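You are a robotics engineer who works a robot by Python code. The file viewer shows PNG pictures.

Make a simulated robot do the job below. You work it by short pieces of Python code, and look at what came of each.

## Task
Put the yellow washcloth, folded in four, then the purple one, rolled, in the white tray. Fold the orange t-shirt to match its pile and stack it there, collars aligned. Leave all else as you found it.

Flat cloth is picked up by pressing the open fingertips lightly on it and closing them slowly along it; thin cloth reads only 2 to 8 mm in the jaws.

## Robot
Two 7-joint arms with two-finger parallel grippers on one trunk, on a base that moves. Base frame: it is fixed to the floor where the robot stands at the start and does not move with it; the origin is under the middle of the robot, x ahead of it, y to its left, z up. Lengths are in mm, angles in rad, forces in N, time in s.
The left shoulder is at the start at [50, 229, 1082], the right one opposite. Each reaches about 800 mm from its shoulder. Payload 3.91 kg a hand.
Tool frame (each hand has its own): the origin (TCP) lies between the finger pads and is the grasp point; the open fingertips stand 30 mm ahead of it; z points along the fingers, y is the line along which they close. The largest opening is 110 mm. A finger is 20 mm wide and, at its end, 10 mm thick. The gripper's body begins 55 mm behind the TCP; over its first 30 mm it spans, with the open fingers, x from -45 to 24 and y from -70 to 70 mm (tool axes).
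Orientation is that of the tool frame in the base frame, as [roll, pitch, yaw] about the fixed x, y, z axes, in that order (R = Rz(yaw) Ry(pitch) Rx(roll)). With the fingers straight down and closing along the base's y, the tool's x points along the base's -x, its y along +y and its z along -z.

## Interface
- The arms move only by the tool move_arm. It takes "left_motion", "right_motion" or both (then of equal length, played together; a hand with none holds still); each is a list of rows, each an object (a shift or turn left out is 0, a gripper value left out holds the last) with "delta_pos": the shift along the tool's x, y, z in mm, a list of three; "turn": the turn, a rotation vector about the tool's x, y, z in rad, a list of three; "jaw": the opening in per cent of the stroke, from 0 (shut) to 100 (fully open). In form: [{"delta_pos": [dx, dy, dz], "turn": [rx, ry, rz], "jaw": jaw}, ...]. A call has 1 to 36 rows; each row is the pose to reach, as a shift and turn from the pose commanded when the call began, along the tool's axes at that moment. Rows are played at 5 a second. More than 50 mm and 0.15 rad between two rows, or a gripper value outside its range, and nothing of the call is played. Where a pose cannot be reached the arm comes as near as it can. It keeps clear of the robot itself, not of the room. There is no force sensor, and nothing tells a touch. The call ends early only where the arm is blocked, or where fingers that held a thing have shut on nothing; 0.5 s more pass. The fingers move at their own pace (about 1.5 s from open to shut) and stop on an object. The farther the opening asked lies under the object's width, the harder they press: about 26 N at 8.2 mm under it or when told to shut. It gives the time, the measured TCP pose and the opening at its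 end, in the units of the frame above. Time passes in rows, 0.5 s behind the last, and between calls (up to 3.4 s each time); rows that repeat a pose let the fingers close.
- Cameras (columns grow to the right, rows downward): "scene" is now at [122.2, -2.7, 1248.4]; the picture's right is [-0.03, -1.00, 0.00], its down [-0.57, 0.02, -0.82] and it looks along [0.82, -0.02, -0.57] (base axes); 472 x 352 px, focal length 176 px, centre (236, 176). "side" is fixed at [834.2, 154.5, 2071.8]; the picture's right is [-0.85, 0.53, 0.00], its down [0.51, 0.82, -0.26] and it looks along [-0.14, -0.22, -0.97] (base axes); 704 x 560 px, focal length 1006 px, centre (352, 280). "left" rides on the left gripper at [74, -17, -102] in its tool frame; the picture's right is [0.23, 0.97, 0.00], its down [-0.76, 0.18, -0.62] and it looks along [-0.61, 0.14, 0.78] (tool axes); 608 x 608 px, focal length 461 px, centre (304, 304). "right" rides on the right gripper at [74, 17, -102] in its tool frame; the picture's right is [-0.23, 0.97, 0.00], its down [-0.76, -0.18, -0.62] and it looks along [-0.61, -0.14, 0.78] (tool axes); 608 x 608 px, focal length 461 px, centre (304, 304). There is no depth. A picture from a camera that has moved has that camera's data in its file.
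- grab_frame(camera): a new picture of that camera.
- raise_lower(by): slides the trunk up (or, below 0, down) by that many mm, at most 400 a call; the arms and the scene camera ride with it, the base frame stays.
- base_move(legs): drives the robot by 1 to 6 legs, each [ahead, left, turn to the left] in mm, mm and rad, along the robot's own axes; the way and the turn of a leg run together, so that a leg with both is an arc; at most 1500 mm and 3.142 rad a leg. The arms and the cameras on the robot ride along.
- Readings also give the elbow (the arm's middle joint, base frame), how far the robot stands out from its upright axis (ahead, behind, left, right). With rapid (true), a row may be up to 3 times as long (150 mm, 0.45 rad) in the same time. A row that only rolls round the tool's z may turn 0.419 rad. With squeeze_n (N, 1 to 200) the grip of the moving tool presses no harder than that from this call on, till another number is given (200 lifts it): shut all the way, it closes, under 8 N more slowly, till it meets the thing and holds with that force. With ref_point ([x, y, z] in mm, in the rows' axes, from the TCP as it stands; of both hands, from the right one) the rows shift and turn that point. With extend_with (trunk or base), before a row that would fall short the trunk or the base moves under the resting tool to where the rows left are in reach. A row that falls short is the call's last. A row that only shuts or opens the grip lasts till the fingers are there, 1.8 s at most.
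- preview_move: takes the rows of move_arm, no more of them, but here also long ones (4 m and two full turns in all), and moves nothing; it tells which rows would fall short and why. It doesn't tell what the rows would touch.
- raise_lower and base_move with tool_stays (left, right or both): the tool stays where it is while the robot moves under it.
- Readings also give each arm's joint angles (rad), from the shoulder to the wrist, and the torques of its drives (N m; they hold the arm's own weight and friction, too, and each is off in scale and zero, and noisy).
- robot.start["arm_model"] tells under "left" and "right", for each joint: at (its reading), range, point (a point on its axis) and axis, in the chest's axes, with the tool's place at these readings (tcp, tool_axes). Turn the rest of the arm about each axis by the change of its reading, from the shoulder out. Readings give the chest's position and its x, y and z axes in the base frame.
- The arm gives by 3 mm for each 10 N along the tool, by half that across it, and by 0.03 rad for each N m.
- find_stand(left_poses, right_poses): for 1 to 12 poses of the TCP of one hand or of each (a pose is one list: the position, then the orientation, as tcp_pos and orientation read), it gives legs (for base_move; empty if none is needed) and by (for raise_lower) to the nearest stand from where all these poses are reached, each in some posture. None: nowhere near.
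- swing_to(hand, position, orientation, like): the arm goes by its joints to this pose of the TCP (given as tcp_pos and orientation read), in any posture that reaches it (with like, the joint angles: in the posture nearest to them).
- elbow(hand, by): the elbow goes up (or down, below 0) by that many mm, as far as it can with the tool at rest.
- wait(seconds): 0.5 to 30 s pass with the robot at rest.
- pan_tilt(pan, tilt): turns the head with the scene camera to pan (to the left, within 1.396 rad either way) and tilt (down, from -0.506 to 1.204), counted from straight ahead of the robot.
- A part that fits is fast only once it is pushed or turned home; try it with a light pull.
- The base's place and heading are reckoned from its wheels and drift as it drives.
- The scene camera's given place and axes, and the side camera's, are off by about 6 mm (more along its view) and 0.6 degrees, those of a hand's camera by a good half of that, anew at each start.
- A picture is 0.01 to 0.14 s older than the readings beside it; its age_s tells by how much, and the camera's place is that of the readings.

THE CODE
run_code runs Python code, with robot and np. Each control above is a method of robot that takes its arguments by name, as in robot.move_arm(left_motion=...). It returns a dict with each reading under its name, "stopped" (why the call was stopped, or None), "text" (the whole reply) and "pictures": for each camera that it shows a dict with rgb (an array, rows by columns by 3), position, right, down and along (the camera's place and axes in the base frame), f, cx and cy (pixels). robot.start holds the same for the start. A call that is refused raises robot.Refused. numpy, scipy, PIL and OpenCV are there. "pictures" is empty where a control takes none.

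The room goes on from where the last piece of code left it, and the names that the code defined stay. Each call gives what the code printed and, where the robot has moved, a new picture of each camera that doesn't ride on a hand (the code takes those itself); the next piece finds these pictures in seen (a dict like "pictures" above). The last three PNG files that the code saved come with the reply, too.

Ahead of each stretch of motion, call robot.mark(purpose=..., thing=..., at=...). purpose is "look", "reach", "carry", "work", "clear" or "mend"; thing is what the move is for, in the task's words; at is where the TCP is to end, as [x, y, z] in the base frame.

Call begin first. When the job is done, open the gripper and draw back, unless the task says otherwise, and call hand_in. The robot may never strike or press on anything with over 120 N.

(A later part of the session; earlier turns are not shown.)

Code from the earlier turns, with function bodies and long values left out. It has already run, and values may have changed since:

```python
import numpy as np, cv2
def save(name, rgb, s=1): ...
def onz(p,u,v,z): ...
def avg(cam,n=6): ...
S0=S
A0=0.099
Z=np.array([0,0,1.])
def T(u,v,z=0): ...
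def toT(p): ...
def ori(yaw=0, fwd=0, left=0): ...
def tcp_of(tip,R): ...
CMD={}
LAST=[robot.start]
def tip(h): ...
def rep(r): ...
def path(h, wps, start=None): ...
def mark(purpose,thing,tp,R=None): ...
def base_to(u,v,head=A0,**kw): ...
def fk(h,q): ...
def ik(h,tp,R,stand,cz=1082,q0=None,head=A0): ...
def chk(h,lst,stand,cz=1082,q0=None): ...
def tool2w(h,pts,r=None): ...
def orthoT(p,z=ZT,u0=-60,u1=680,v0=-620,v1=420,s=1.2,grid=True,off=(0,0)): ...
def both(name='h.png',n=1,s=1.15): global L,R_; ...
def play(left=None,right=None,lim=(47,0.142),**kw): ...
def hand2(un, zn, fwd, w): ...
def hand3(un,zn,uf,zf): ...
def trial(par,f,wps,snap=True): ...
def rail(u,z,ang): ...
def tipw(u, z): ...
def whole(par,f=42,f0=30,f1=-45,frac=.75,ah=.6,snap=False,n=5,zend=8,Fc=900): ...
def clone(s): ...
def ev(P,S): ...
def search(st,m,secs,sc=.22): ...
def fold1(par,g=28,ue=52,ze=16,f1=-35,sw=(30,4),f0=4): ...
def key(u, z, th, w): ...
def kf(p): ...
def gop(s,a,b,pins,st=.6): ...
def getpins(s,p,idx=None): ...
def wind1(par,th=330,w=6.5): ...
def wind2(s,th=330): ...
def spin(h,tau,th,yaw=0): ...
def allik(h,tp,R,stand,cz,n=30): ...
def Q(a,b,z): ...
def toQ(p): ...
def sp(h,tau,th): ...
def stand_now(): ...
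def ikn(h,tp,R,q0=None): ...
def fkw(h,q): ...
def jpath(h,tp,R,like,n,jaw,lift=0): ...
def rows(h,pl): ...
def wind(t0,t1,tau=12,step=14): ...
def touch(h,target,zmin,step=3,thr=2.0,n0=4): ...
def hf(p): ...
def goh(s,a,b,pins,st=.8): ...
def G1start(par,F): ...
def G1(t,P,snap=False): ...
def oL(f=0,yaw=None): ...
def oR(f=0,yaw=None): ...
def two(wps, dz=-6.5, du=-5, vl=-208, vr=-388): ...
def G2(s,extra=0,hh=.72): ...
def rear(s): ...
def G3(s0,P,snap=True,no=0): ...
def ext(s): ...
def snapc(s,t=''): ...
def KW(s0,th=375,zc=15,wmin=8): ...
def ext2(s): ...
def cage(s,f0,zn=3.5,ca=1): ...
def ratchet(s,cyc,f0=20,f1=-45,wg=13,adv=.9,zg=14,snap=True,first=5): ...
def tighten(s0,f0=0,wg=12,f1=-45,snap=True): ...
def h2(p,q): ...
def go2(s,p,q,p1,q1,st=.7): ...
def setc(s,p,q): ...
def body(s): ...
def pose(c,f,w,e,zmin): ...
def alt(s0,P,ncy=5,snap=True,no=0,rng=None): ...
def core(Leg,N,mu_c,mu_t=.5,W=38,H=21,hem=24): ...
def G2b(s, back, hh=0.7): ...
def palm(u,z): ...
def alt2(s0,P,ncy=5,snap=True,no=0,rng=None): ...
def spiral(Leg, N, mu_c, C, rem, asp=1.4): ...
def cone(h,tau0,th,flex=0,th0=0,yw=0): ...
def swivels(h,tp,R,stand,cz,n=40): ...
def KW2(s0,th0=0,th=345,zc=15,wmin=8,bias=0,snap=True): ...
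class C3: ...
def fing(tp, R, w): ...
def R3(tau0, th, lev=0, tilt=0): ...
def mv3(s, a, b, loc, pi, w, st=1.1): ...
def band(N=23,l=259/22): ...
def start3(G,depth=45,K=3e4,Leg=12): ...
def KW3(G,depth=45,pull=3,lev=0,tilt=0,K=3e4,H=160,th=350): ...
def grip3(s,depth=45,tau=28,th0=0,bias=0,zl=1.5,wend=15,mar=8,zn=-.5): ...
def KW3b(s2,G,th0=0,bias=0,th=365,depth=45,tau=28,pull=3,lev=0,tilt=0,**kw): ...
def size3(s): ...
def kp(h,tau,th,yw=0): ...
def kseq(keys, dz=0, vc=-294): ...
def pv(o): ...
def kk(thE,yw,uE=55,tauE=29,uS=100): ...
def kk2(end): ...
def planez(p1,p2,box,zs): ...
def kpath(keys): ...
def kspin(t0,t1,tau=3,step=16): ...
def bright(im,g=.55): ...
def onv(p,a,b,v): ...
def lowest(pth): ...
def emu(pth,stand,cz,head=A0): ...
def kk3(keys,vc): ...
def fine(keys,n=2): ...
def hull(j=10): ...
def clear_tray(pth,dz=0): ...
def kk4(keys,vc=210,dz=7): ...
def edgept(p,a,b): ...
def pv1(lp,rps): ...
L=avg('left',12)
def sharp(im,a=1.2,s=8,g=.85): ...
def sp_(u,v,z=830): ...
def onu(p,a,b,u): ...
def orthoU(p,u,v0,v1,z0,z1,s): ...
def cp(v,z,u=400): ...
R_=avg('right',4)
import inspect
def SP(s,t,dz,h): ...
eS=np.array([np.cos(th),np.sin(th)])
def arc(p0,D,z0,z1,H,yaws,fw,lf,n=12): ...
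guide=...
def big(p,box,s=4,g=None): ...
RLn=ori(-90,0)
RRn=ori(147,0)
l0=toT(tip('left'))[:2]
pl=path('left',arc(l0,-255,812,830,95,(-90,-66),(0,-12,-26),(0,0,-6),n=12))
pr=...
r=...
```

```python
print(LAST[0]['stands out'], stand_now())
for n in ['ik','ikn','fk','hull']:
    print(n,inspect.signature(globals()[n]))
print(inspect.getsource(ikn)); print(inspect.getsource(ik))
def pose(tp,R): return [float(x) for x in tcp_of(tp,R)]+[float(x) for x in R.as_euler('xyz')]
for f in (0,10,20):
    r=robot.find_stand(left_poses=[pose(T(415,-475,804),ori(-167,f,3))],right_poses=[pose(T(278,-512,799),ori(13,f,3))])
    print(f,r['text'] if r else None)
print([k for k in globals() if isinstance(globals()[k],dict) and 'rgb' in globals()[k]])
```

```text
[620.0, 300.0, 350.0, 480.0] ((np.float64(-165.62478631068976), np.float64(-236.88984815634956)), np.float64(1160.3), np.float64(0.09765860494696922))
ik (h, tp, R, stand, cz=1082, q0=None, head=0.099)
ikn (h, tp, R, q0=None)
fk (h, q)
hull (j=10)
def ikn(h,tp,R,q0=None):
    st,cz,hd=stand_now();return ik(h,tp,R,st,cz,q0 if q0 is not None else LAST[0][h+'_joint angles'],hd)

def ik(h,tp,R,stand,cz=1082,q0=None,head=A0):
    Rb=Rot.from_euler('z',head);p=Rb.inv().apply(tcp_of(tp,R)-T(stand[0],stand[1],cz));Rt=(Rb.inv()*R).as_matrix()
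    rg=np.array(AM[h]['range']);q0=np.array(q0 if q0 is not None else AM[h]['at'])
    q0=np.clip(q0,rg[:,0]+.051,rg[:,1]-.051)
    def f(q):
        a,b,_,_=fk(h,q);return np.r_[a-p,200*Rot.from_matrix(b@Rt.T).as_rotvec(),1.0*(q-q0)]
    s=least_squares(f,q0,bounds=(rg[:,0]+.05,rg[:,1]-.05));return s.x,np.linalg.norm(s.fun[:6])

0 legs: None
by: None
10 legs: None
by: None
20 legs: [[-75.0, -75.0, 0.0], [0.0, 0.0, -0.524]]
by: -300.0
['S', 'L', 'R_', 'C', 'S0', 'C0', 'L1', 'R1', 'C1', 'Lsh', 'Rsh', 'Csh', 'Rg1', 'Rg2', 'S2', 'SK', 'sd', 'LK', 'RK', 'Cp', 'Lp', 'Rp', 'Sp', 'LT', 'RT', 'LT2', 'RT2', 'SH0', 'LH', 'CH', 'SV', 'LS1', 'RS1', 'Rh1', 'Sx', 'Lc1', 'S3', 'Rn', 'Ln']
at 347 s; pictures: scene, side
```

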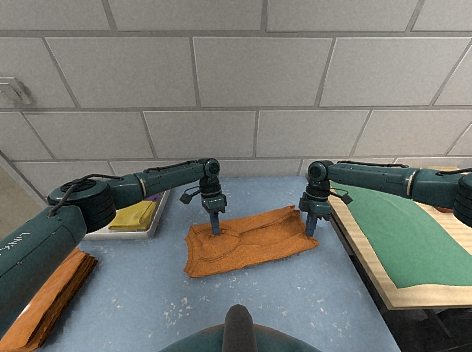

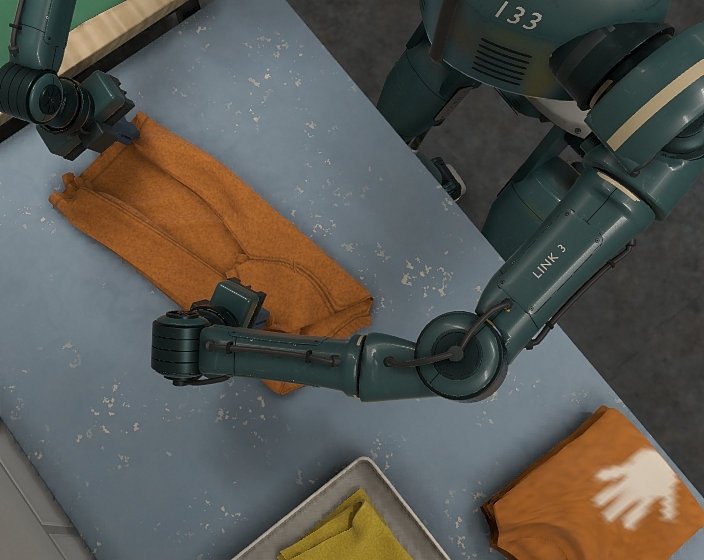

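```python
ims=[big(globals()[k],(0,0,472,352),2) for k in ('C0','C1','Csh','CH')]
save('c.png',np.vstack([np.hstack(ims[:2]),np.hstack(ims[2:])]))
for k in ('C0','C1','Csh','CH'): print(k,np.round(toT(globals()[k]['position'])),np.round(globals()[k]['along'],2))
save('s.png',big(S0,(0,0,704,560),2,0.6))
ql=LAST[0]['left_joint angles']
for st,hd in (((-166,-321),A0),((-166,-360),A0),((-166,-400),A0),((-166,-321),A0-0.15),((-166,-321),A0-0.3)):
    for f in (0,10,20):
        q,e=ik('left',T(415,-475,804),ori(-167,f,3),st,1100,ql,hd)
        print(st,round(hd-A0,2),f,round(e,1),np.round(q,2))
```

```text
C0 [-344.   31. 1248.] [ 0.82 -0.02 -0.57]
C1 [-111.   -5. 1339.] [ 0.82  0.06 -0.57]
Csh [ -57. -331. 1442.] [ 0.82  0.01 -0.57]
CH [ -45. -237. 1322.] [ 0.79  0.08 -0.6 ]
(-166, -321) 0.0 0 49.6 [ 1.42 -0.35 -1.57  0.53  1.41 -1.35 -2.02]
(-166, -321) 0.0 10 32.1 [ 1.4  -0.35 -1.57  0.61  1.25 -1.31 -1.92]
(-166, -321) 0.0 20 17.1 [ 1.37 -0.35 -1.57  0.69  1.06 -1.29 -1.8 ]
(-166, -360) 0.0 0 29.6 [ 1.42 -0.35 -1.57  0.45  1.42 -1.41 -2.1 ]
(-166, -360) 0.0 10 10.4 [ 1.41 -0.35 -1.57  0.53  1.28 -1.36 -2.  ]
(-166, -360) 0.0 20 0.0 [ 1.51 -0.32 -1.89  0.72  1.42 -1.21 -1.78]
(-166, -400) 0.0 0 11.0 [ 1.43 -0.35 -1.58  0.36  1.44 -1.46 -2.19]
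(-166, -400) 0.0 10 0.0 [ 1.5  -0.25 -1.8   0.65  1.52 -1.32 -1.97]
(-166, -400) 0.0 20 0.0 [ 1.54 -0.16 -1.88  0.94  1.38 -1.21 -1.71]
(-166, -321) -0.15 0 17.6 [ 1.43 -0.35 -1.58  0.3   1.45 -1.44 -2.1 ]
(-166, -321) -0.15 10 0.0 [ 1.48 -0.33 -1.82  0.44  1.56 -1.34 -1.96]
(-166, -321) -0.15 20 0.0 [ 1.53 -0.21 -1.89  0.79  1.4  -1.24 -1.66]
(-166, -321) -0.3 0 0.0 [ 1.48 -0.11 -1.74  0.53  1.63 -1.46 -1.97]
(-166, -321) -0.3 10 0.0 [ 1.52  0.01 -1.8   0.87  1.5  -1.35 -1.72]
(-166, -321) -0.3 20 0.0 [ 1.56  0.05 -1.89  1.07  1.35 -1.27 -1.49]
at 347 s; pictures: c.png, s.png
```

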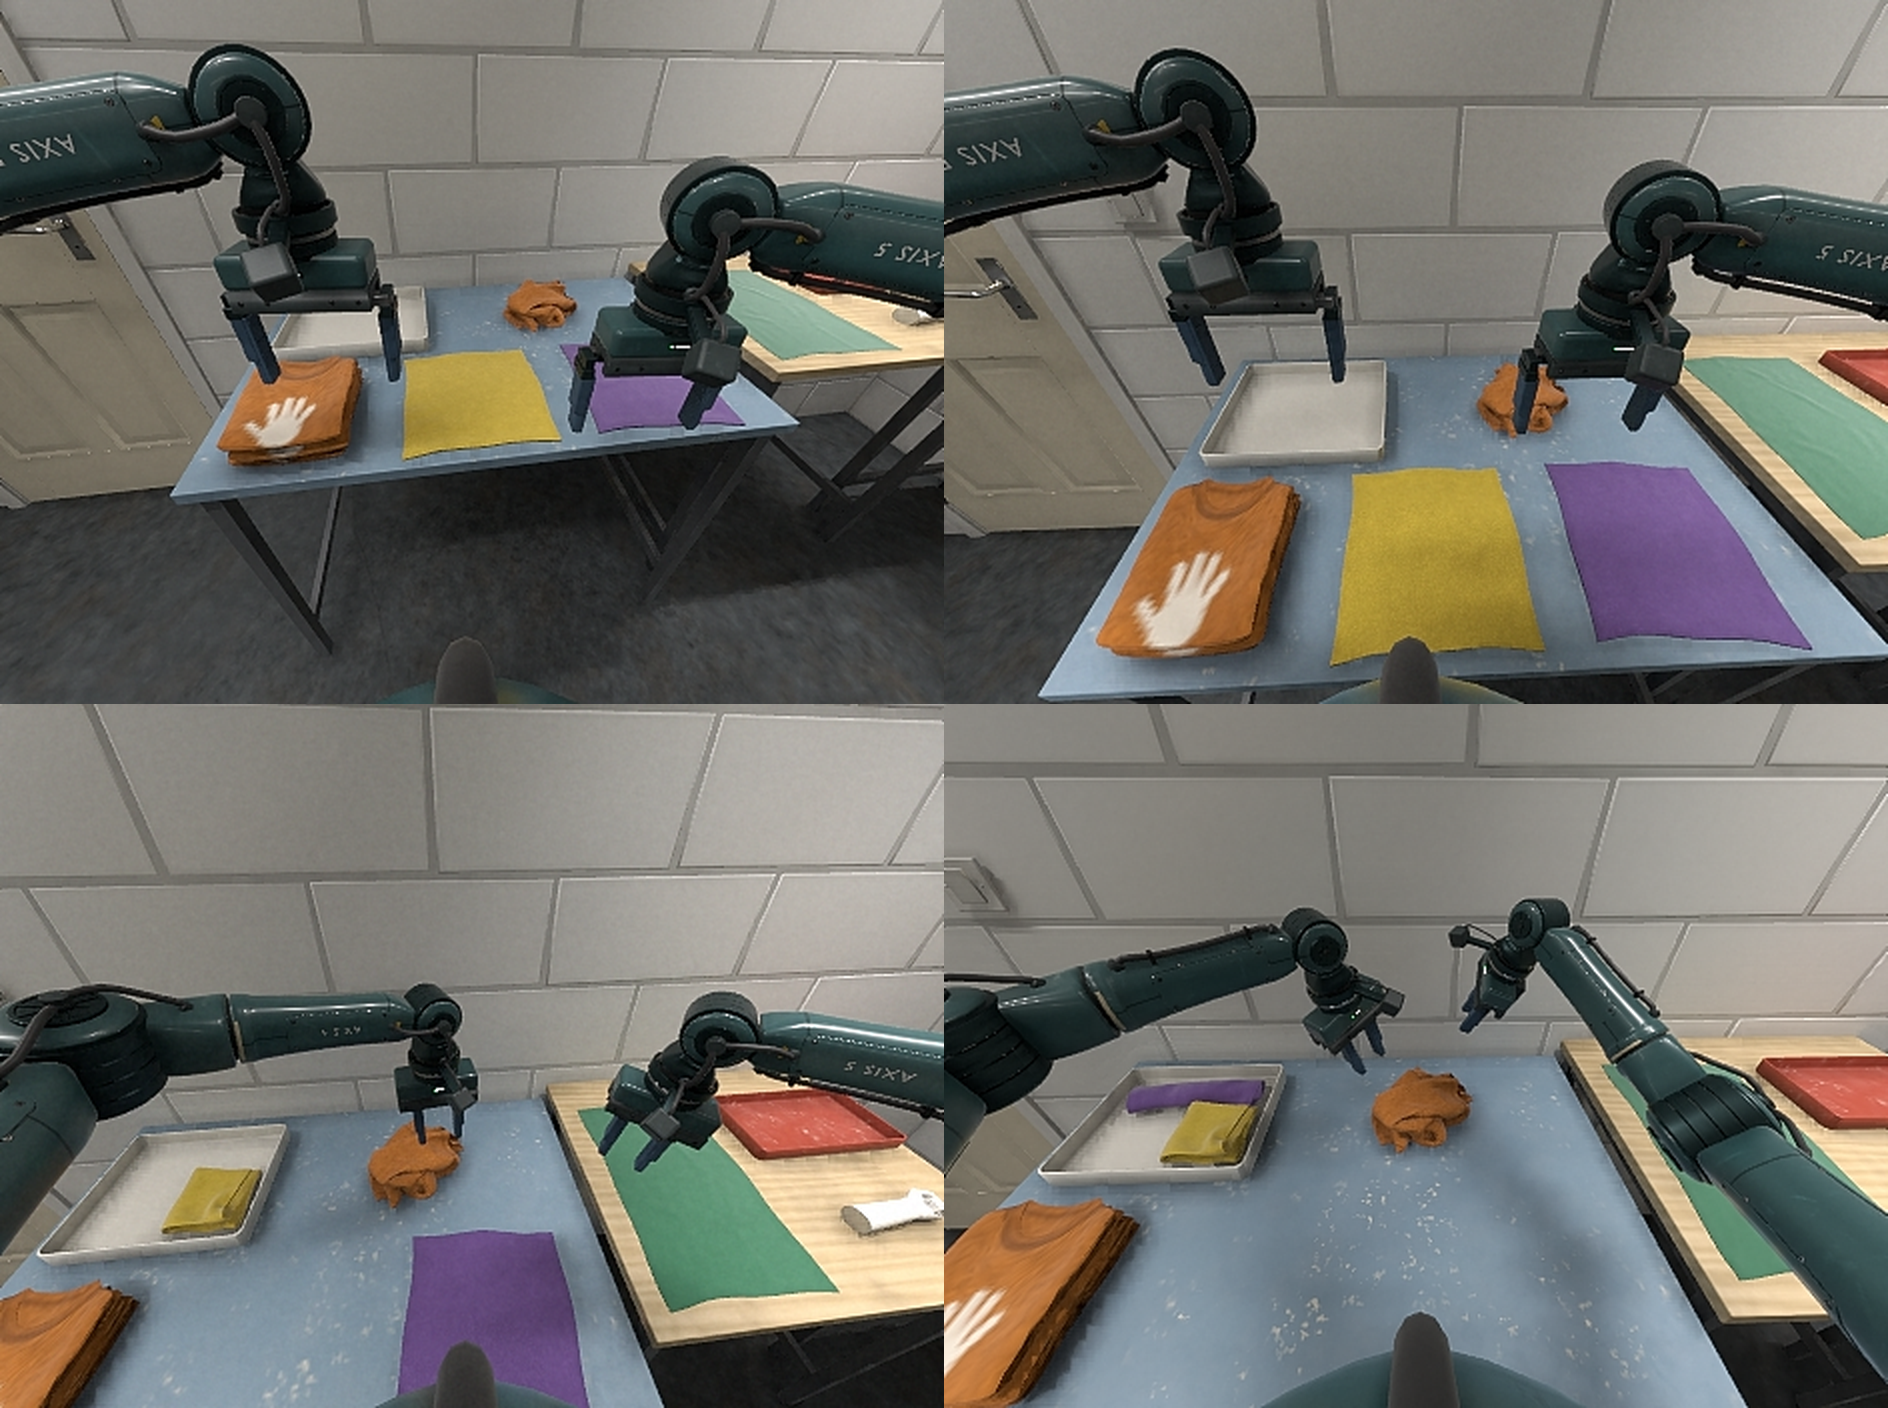

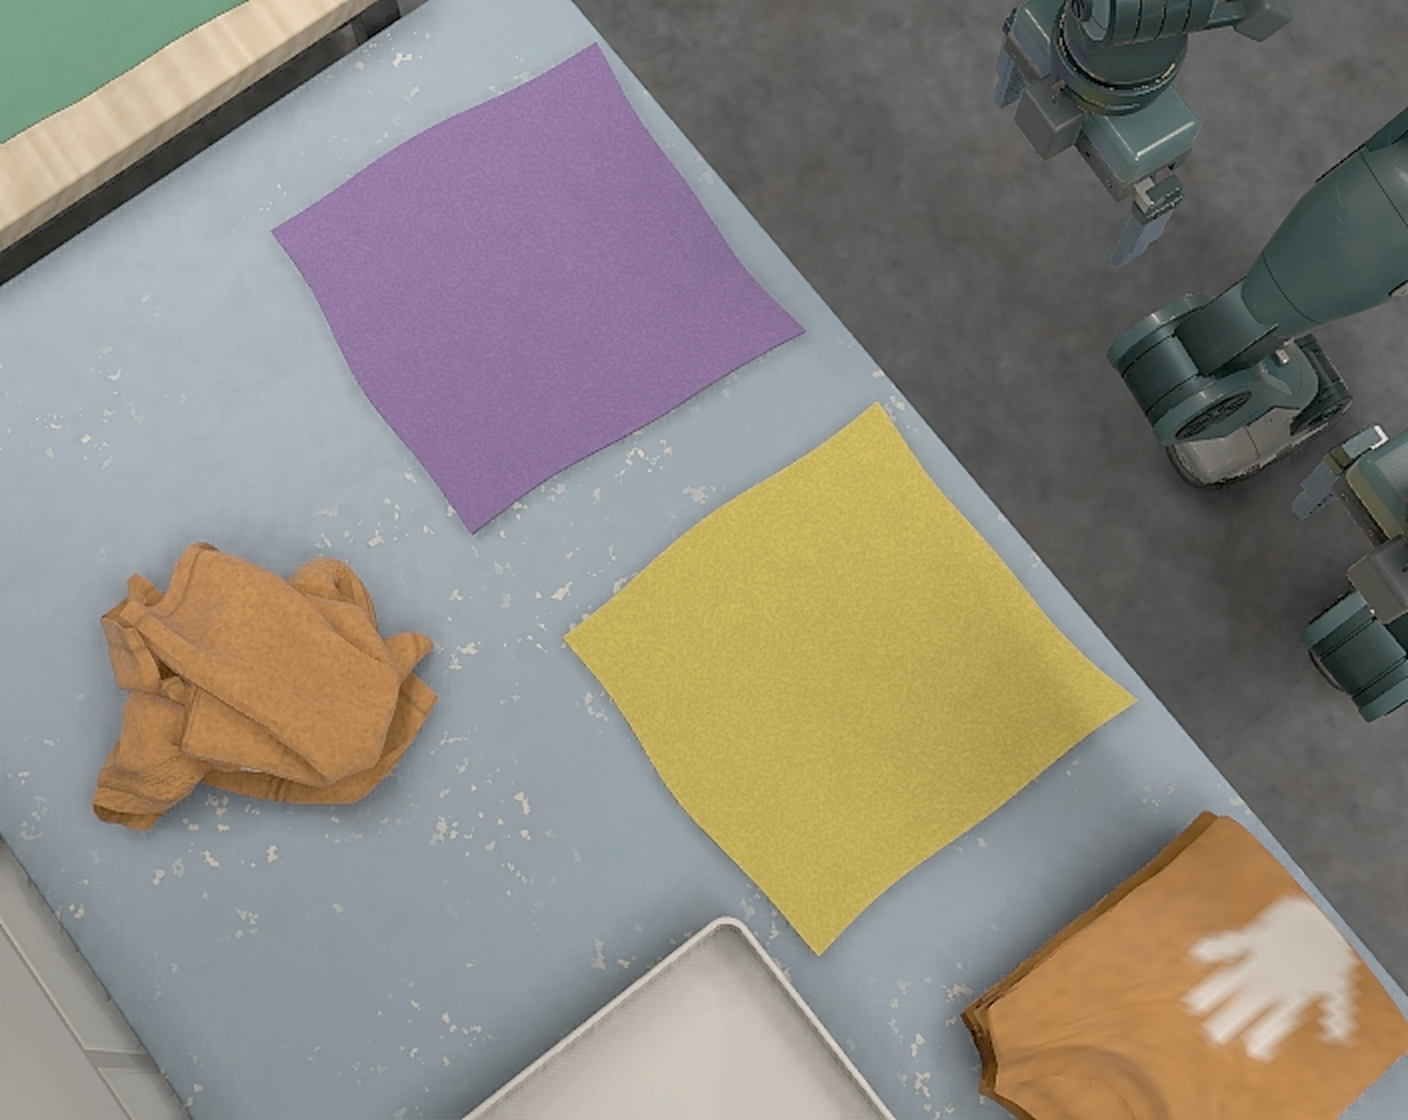

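```python
l1=toT(tip('left'))[:2];r1=toT(tip('right'))[:2]
Rl=CMD['left'][1];Rr=CMD['right'][1]
RLd=ori(-80,0)
pl=path('left',[(3,T(*(l1-eS*12),829),Rl,0),(3,T(*(l1-eS*4),830),Rl,24),(2,T(*(l1+eS*8),868),ori(-68,-22,-4),27),(6,T(188,-134,858),RLd,27)])
pr=path('right',[(3,T(*(r1-eS*3),816),Rr,0),(3,T(*(r1+eS*7),818),Rr,22),(2,T(*(r1+eS*22),856),ori(86,-18,2),26),(6,T(375,-492,868),ori(80,0,0),26)])
r=play(left=pl,right=pr,preview=True)
if 'every row' in r['text']:
    r=play(left=pl[:6],right=pr[:6],quiet=True)
    mark('reach',"orange t-shirt, near fold and far hem corner",T(188,-134,804),RLd)
    r=play(left=pl[6:],right=pr[6:])
    both(n=3)
    S=avg('side',4);save('o.png',guide(S))
```

```text
{'left': (np.float64(41.1), 0.075), 'right': (np.float64(21.4), 0.055)} 14
every row is in reach
t 350.5 stopped None base [325.6, -252.7, 0.097] chest z 1158.7
  left tip(T) [ 187.71 -133.85  858.  ] err [-0.3   0.12  0.  ] open 27.4 q [1.487, 0.63, -1.763, 2.107, 1.379, -1.4, 0.108] tq [12.57, 0.34, 4.8, 0.32, 0.02, -0.08, -0.13]
  right tip(T) [ 374.51 -492.22  868.6 ] err [-0.47 -0.27  0.6 ] open 25.9 q [1.641, 0.7, -1.915, 1.377, 1.686, -1.29, -0.75] tq [15.57, 0.03, 6.22, -0.92, 0.14, 0.03, 0.01]
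at 350 s; pictures: scene, side, h.png, o.png
```

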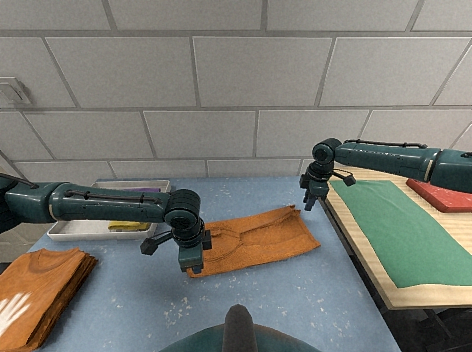

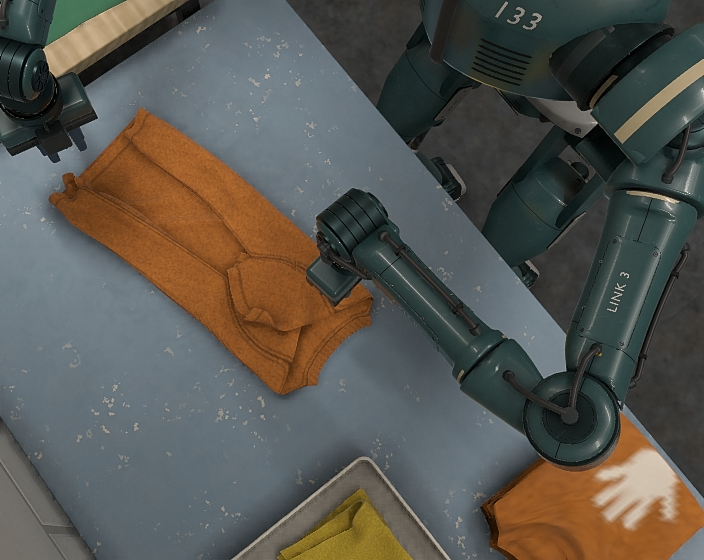

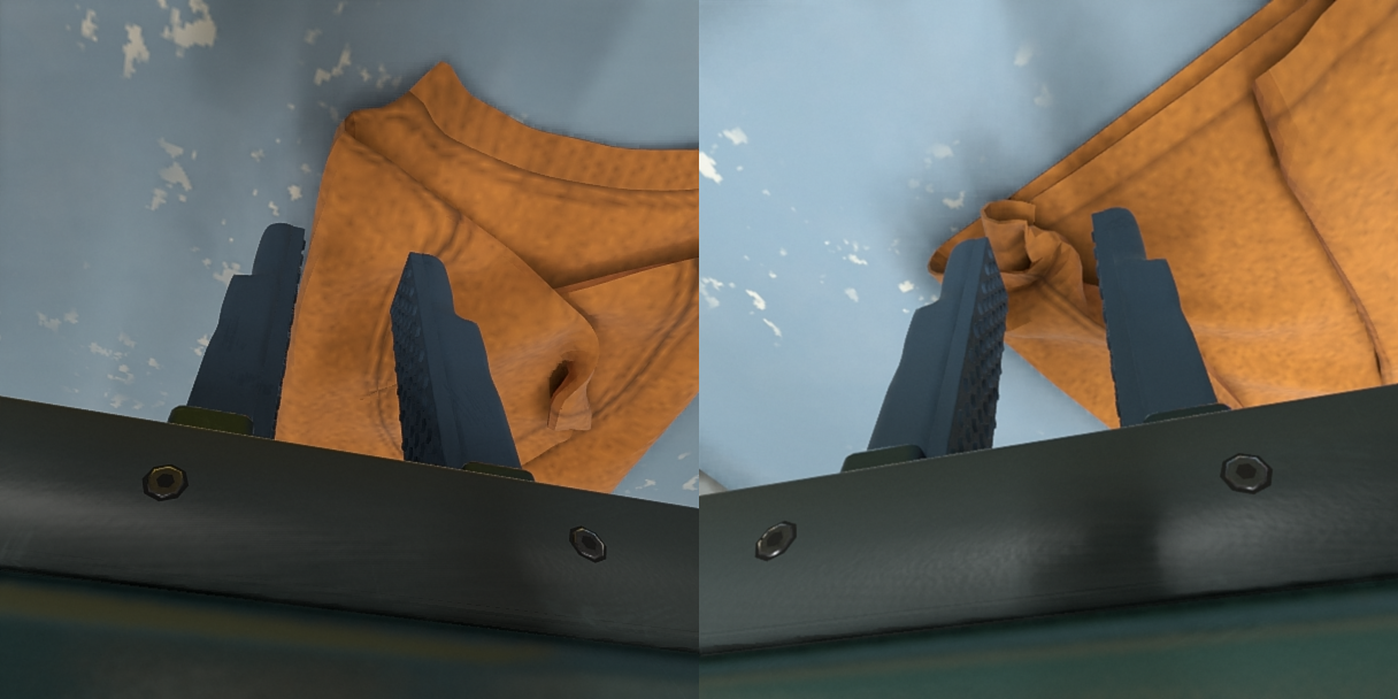

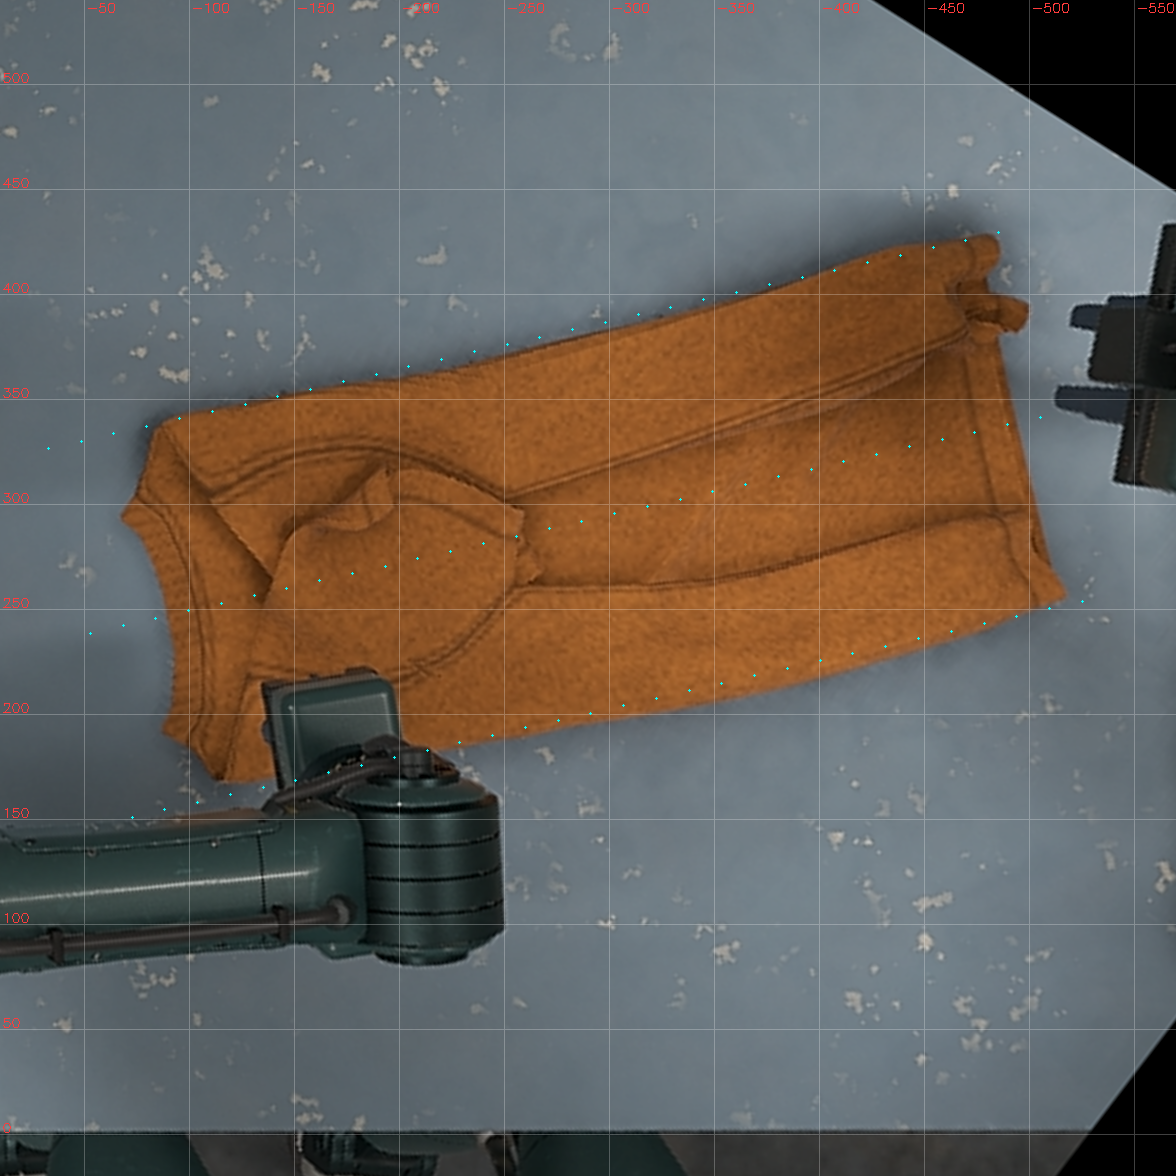

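```python
S4=S;Rk=R_;Lk=L
save('r.png',big(R_,(170,130,400,340),5,0.8))
save('s.png',big(S,(35,150,125,240),11,0.7))
print('fold',[np.round(toT(onz(L,x/1.15,y/1.15,809)),0) for x,y in ((340,120),(323,170),(311,225),(290,330),(274,430))])
print('collar corner',np.round(toT(onz(L,446/1.15,62/1.15,805)),1))
for nm,c in (('loop',(988,205)),('mid',(1040,245)),('in',(1080,262)),('foldend',(928,268))):
    print(nm,[np.round(toT(onz(R_,(c[0]-699)/1.15,c[1]/1.15,z)),0) for z in (800,810,820,830)])
```

```text
fold [array([ 175., -110.,  809.]), array([ 176., -127.,  809.]), array([ 179., -148.,  809.]), array([ 188., -196.,  809.]), array([ 201., -257.,  809.])]
collar corner [199. -82. 805.]
loop [array([ 400., -492.,  800.]), array([ 397., -495.,  810.]), array([ 395., -499.,  820.]), array([ 392., -502.,  830.])]
mid [array([ 388., -467.,  800.]), array([ 386., -472.,  810.]), array([ 384., -477.,  820.]), array([ 382., -482.,  830.])]
in [array([ 376., -453.,  800.]), array([ 374., -459.,  810.]), array([ 373., -464.,  820.]), array([ 371., -470.,  830.])]
foldend [array([ 437., -476.,  800.]), array([ 432., -480.,  810.]), array([ 428., -485.,  820.]), array([ 423., -489.,  830.])]
at 350 s; pictures: r.png, s.png
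```

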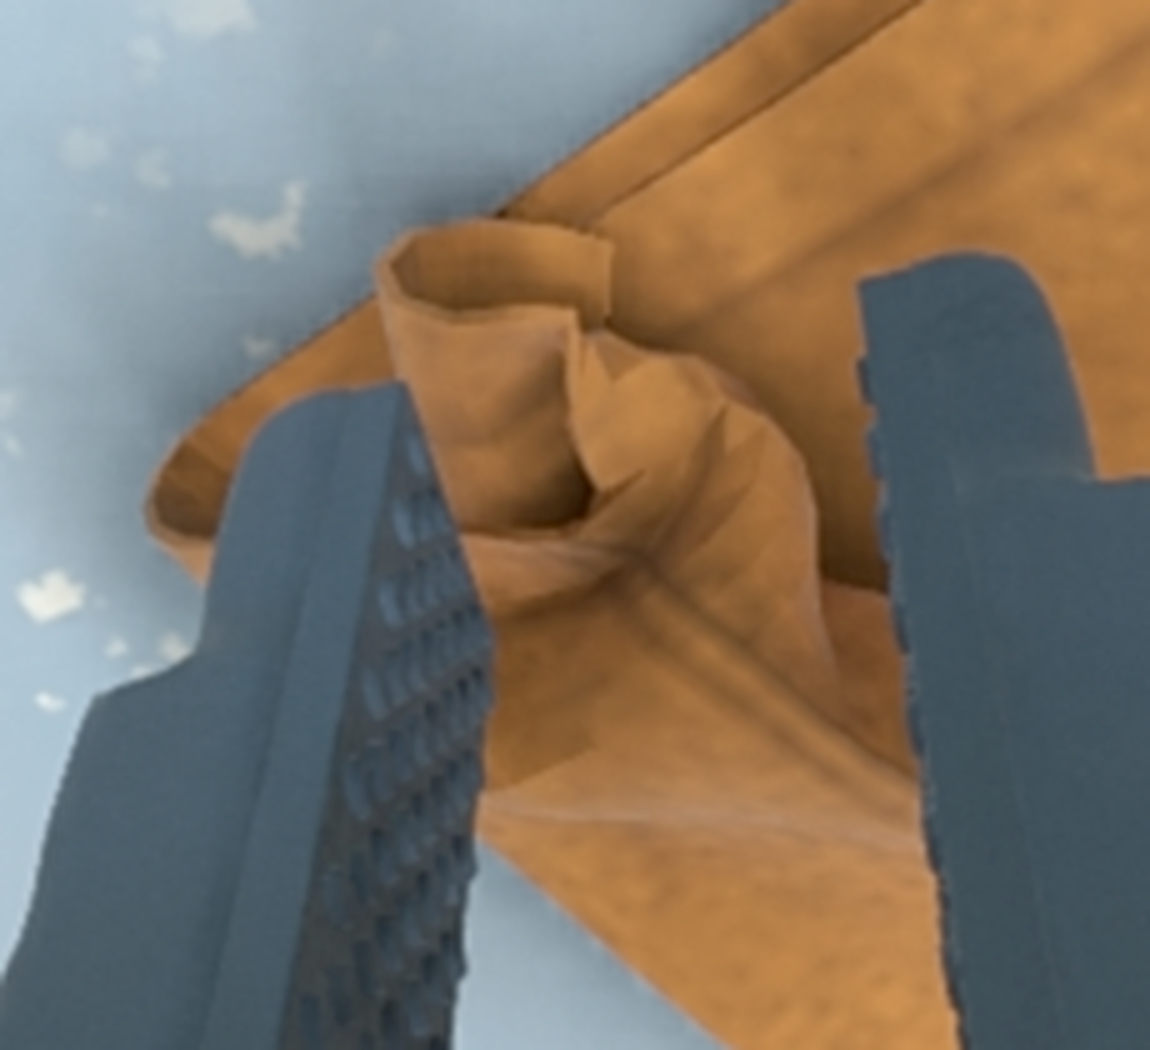

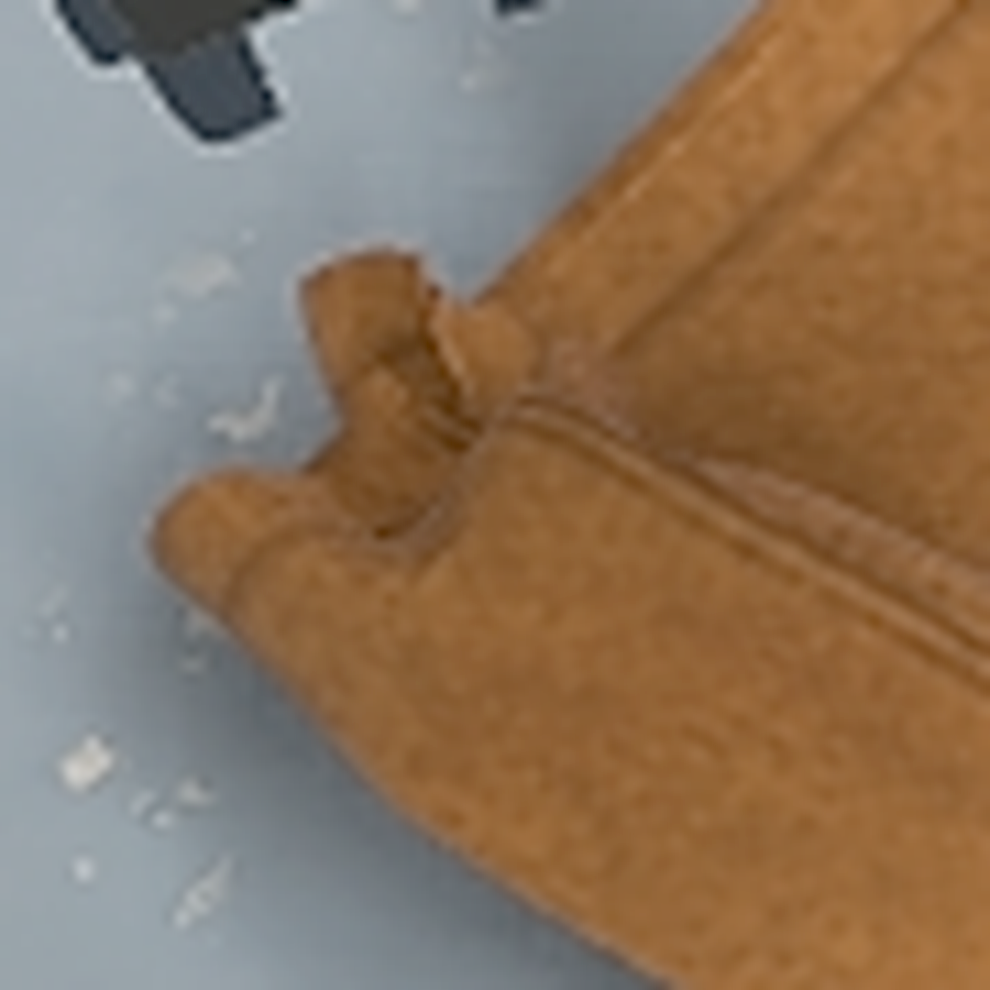

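```python
RRk=ori(112,0,0)
pl=path('left',[(6,T(183,-140,806.5),RLd,25)])
pr=path('right',[(4,T(374,-446,836),RRk,28),(2,T(374,-445,806.5),RRk,28)])
mark('mend',"orange t-shirt, curled far hem corner",pr[-1][0],RRk)
r=play(left=pl,right=pr)
both(n=2)
```

```text
t 352.1 stopped None base [325.6, -252.7, 0.097] chest z 1159.2
  left tip(T) [ 183.39 -140.5   808.  ] err [ 0.44 -0.46  1.5 ] open 24.5 q [1.386, 0.586, -1.824, 2.046, 1.26, -1.335, 0.126] tq [11.28, 0.74, 3.94, 1.1, 0.05, 0.03, -0.07]
  right tip(T) [ 373.74 -445.07  806.9 ] err [-0.26 -0.09  0.4 ] open 28.8 q [1.529, 0.571, -1.944, 1.318, 1.639, -1.175, -1.216] tq [15.26, 0.5, 6.04, -0.44, 0.0, 0.01, 0.01]
at 352 s; pictures: scene, side, h.png
```

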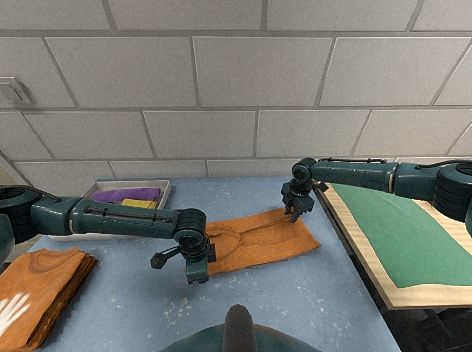

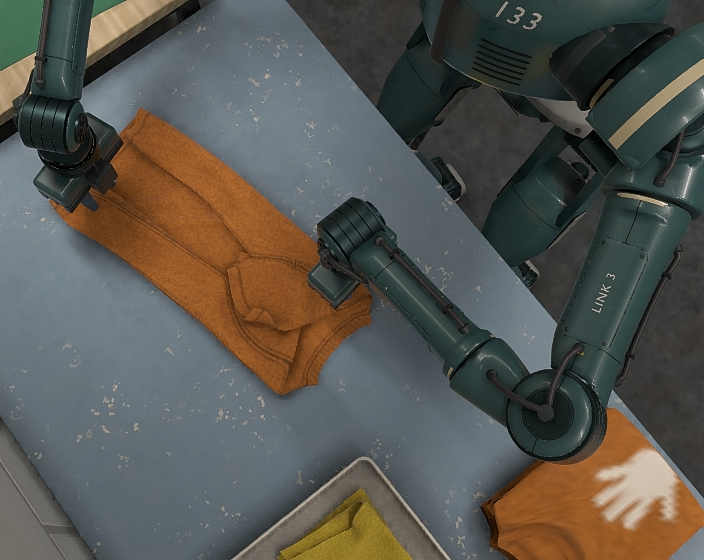

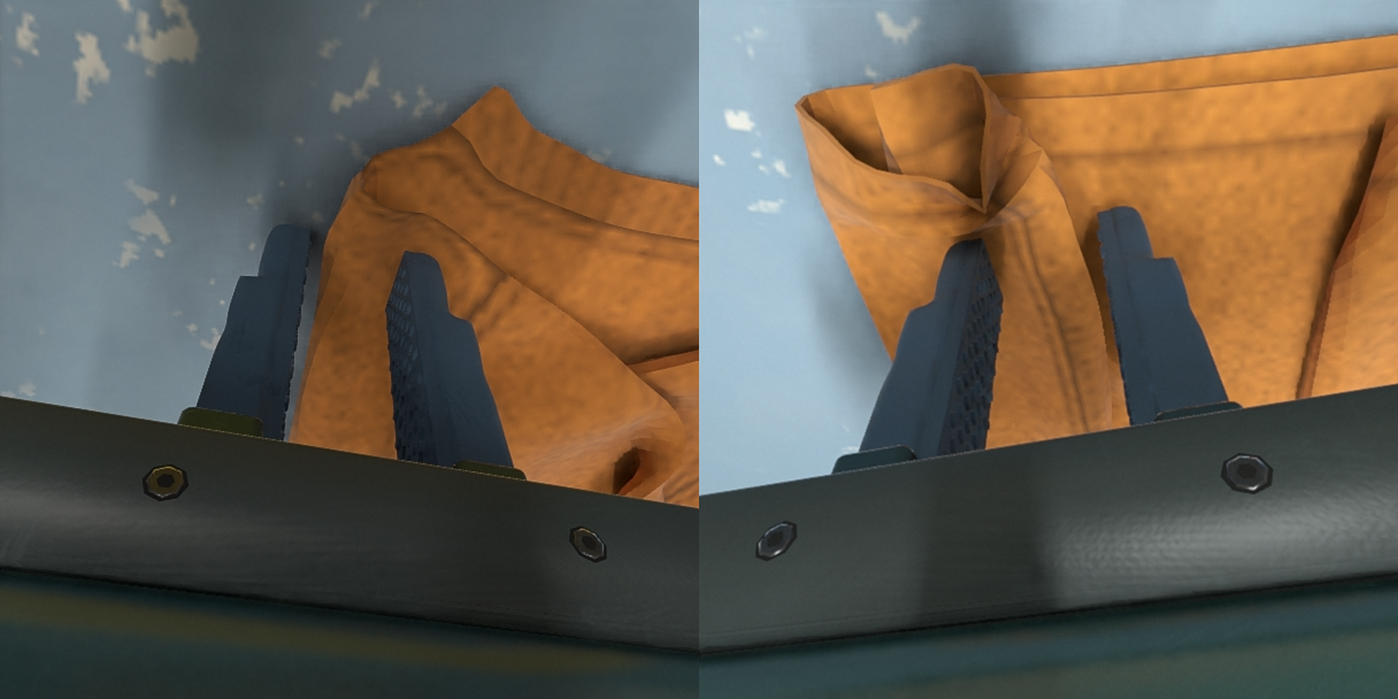

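```python
pl=path('left',[(6,T(191,-139,806.5),RLd,0),(2,None,None,0)])
pr=path('right',[(1,T(374,-445,804.5),RRk,26),(5,T(380,-442,804.5),RRk,0),(2,None,None,0)])
r=play(left=pl,right=pr,quiet=True);print(r['left_opening'],r['right_opening'])
both(n=1);Lq=L;Rq=R_
pr=path('right',[(2,T(394,-440,836),RRk,0),(3,T(424,-436,850),ori(108,0),0)])
r=play(right=pr)
both(n=2)
save('r.png',np.hstack([big(Rq,(40,0,440,400),2),big(R_,(40,0,440,400),2)]))
```

```text
3.1 2.4
t 356.3 stopped None base [325.6, -252.7, 0.097] chest z 1159.2
  left tip(T) [ 191.38 -139.55  808.  ] err [ 0.43 -0.51  1.5 ] open 3.1 q [1.386, 0.592, -1.817, 2.021, 1.274, -1.328, 0.091] tq [11.14, 0.83, 3.78, 0.39, -0.13, -0.15, -0.12]
  right tip(T) [ 423.01 -436.07  850.5 ] err [-0.98 -0.17  0.5 ] open 2.4 q [1.552, 0.44, -1.866, 1.052, 1.707, -1.304, -1.292] tq [16.71, 0.72, 4.83, -0.8, -0.12, 0.16, 0.06]
at 357 s; pictures: scene, side, h.png, r.png
```

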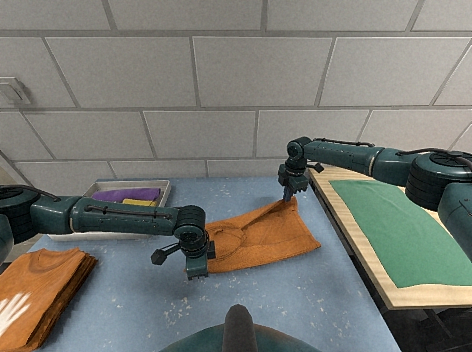

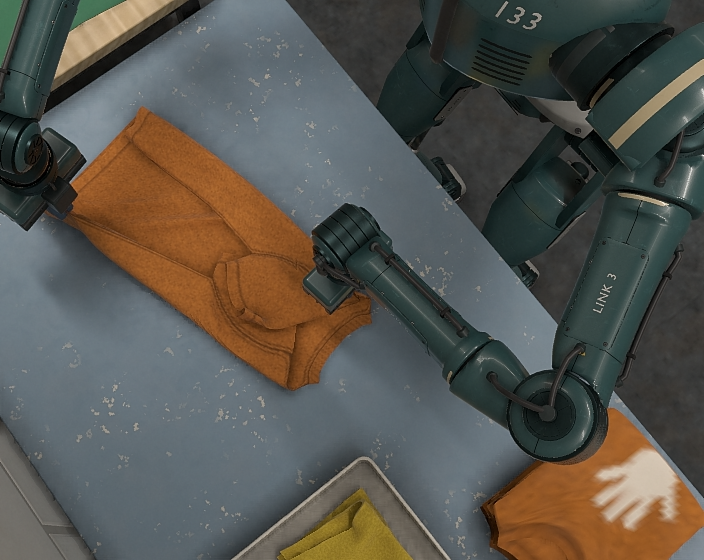

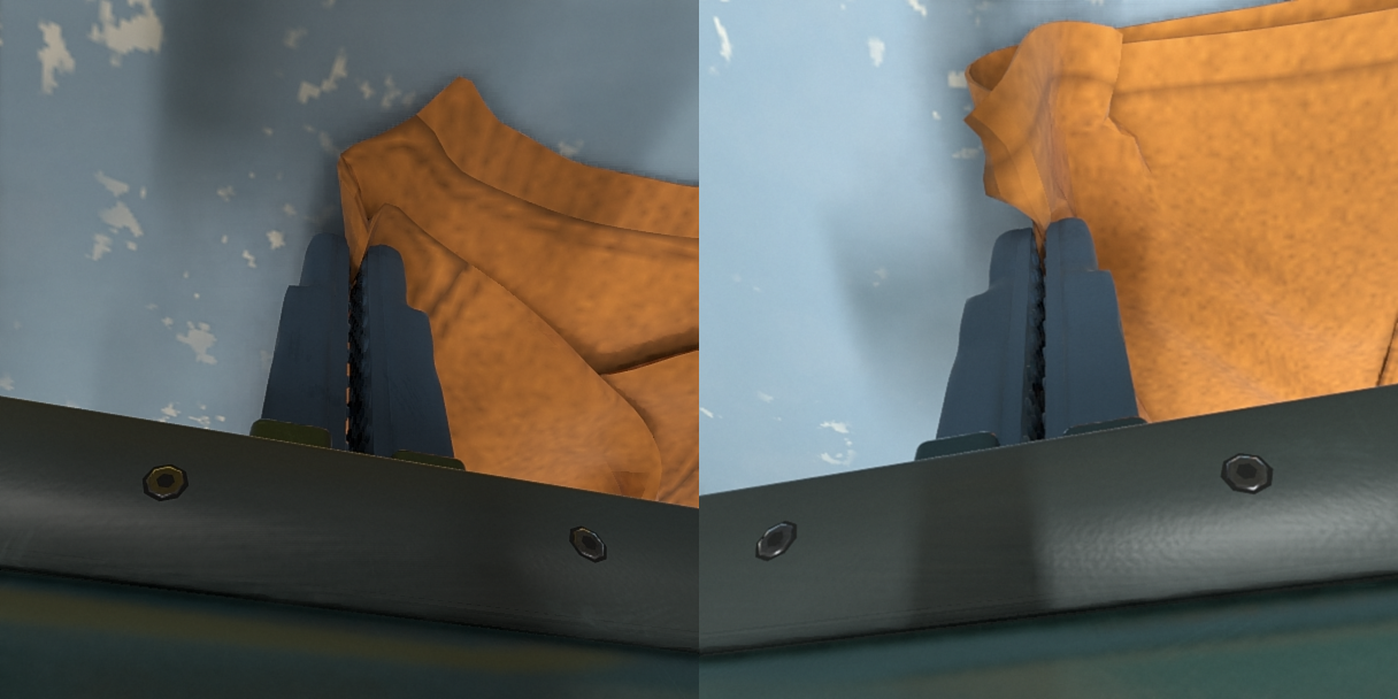

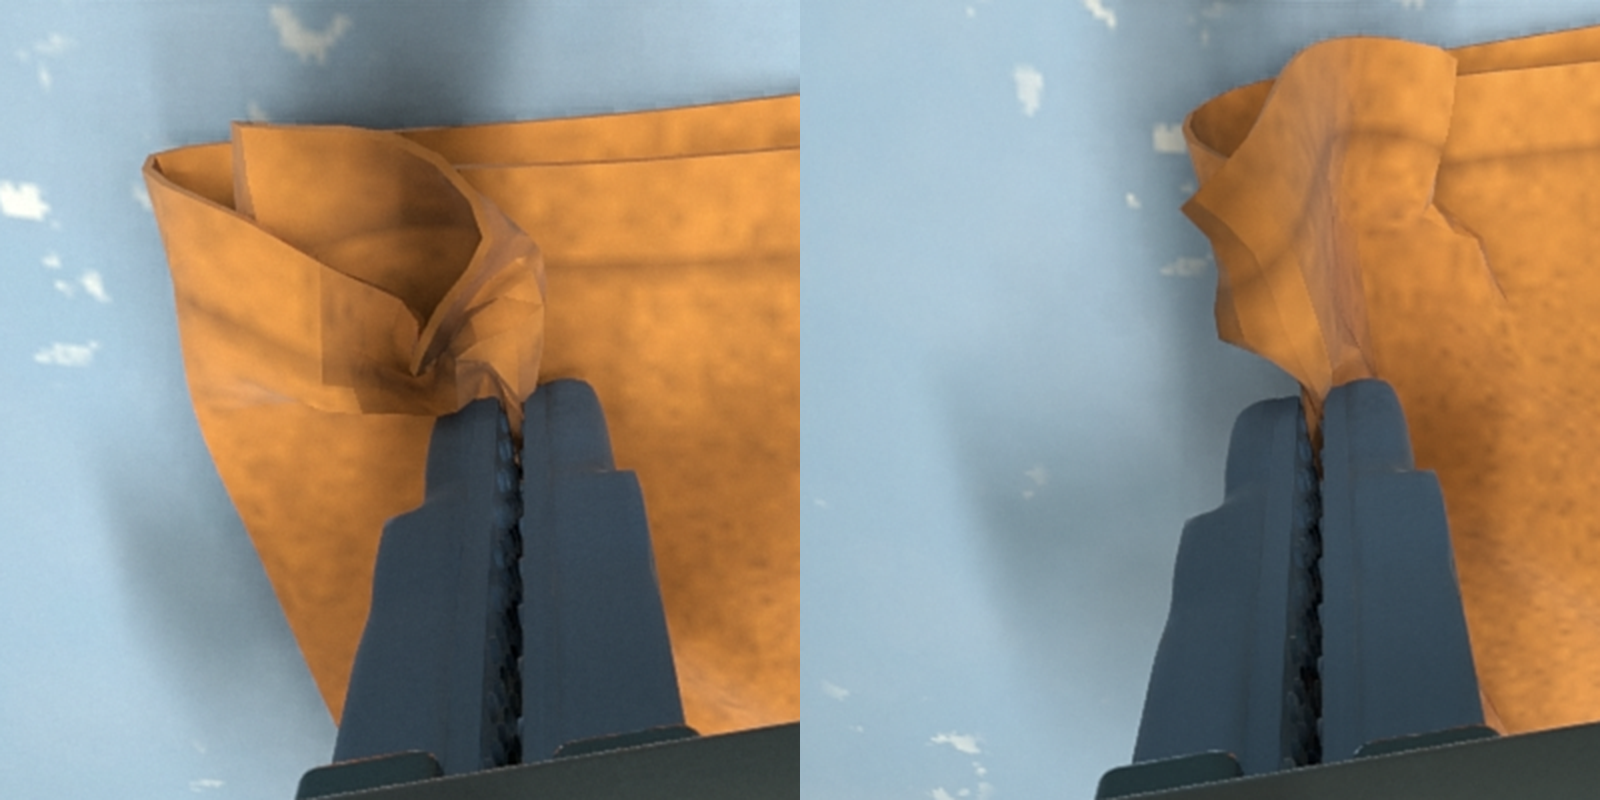

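```python
r=play(right=path('right',[(4,T(463,-431,826),ori(106,6),0)]))
both(n=2)
save('r.png',big(R_,(40,0,500,400),2))
```

```text
t 358.1 stopped None base [325.6, -252.7, 0.097] chest z 1159.8
  left tip(T) [ 191.51 -139.26  807.9 ] err [ 0.53 -0.21  1.4 ] open 3.1 q [1.384, 0.592, -1.817, 2.019, 1.272, -1.326, 0.091] tq [11.09, 0.48, 3.66, 0.52, -0.08, -0.25, -0.1]
  right tip(T) [ 462.33 -431.51  827.16] err [-0.62 -0.57  1.16] open 2.4 q [1.499, 0.356, -1.885, 0.887, 1.682, -1.175, -1.316] tq [16.98, 0.27, 4.45, -0.98, -0.19, 0.28, 0.04]
at 358 s; pictures: scene, side, h.png, r.png
```

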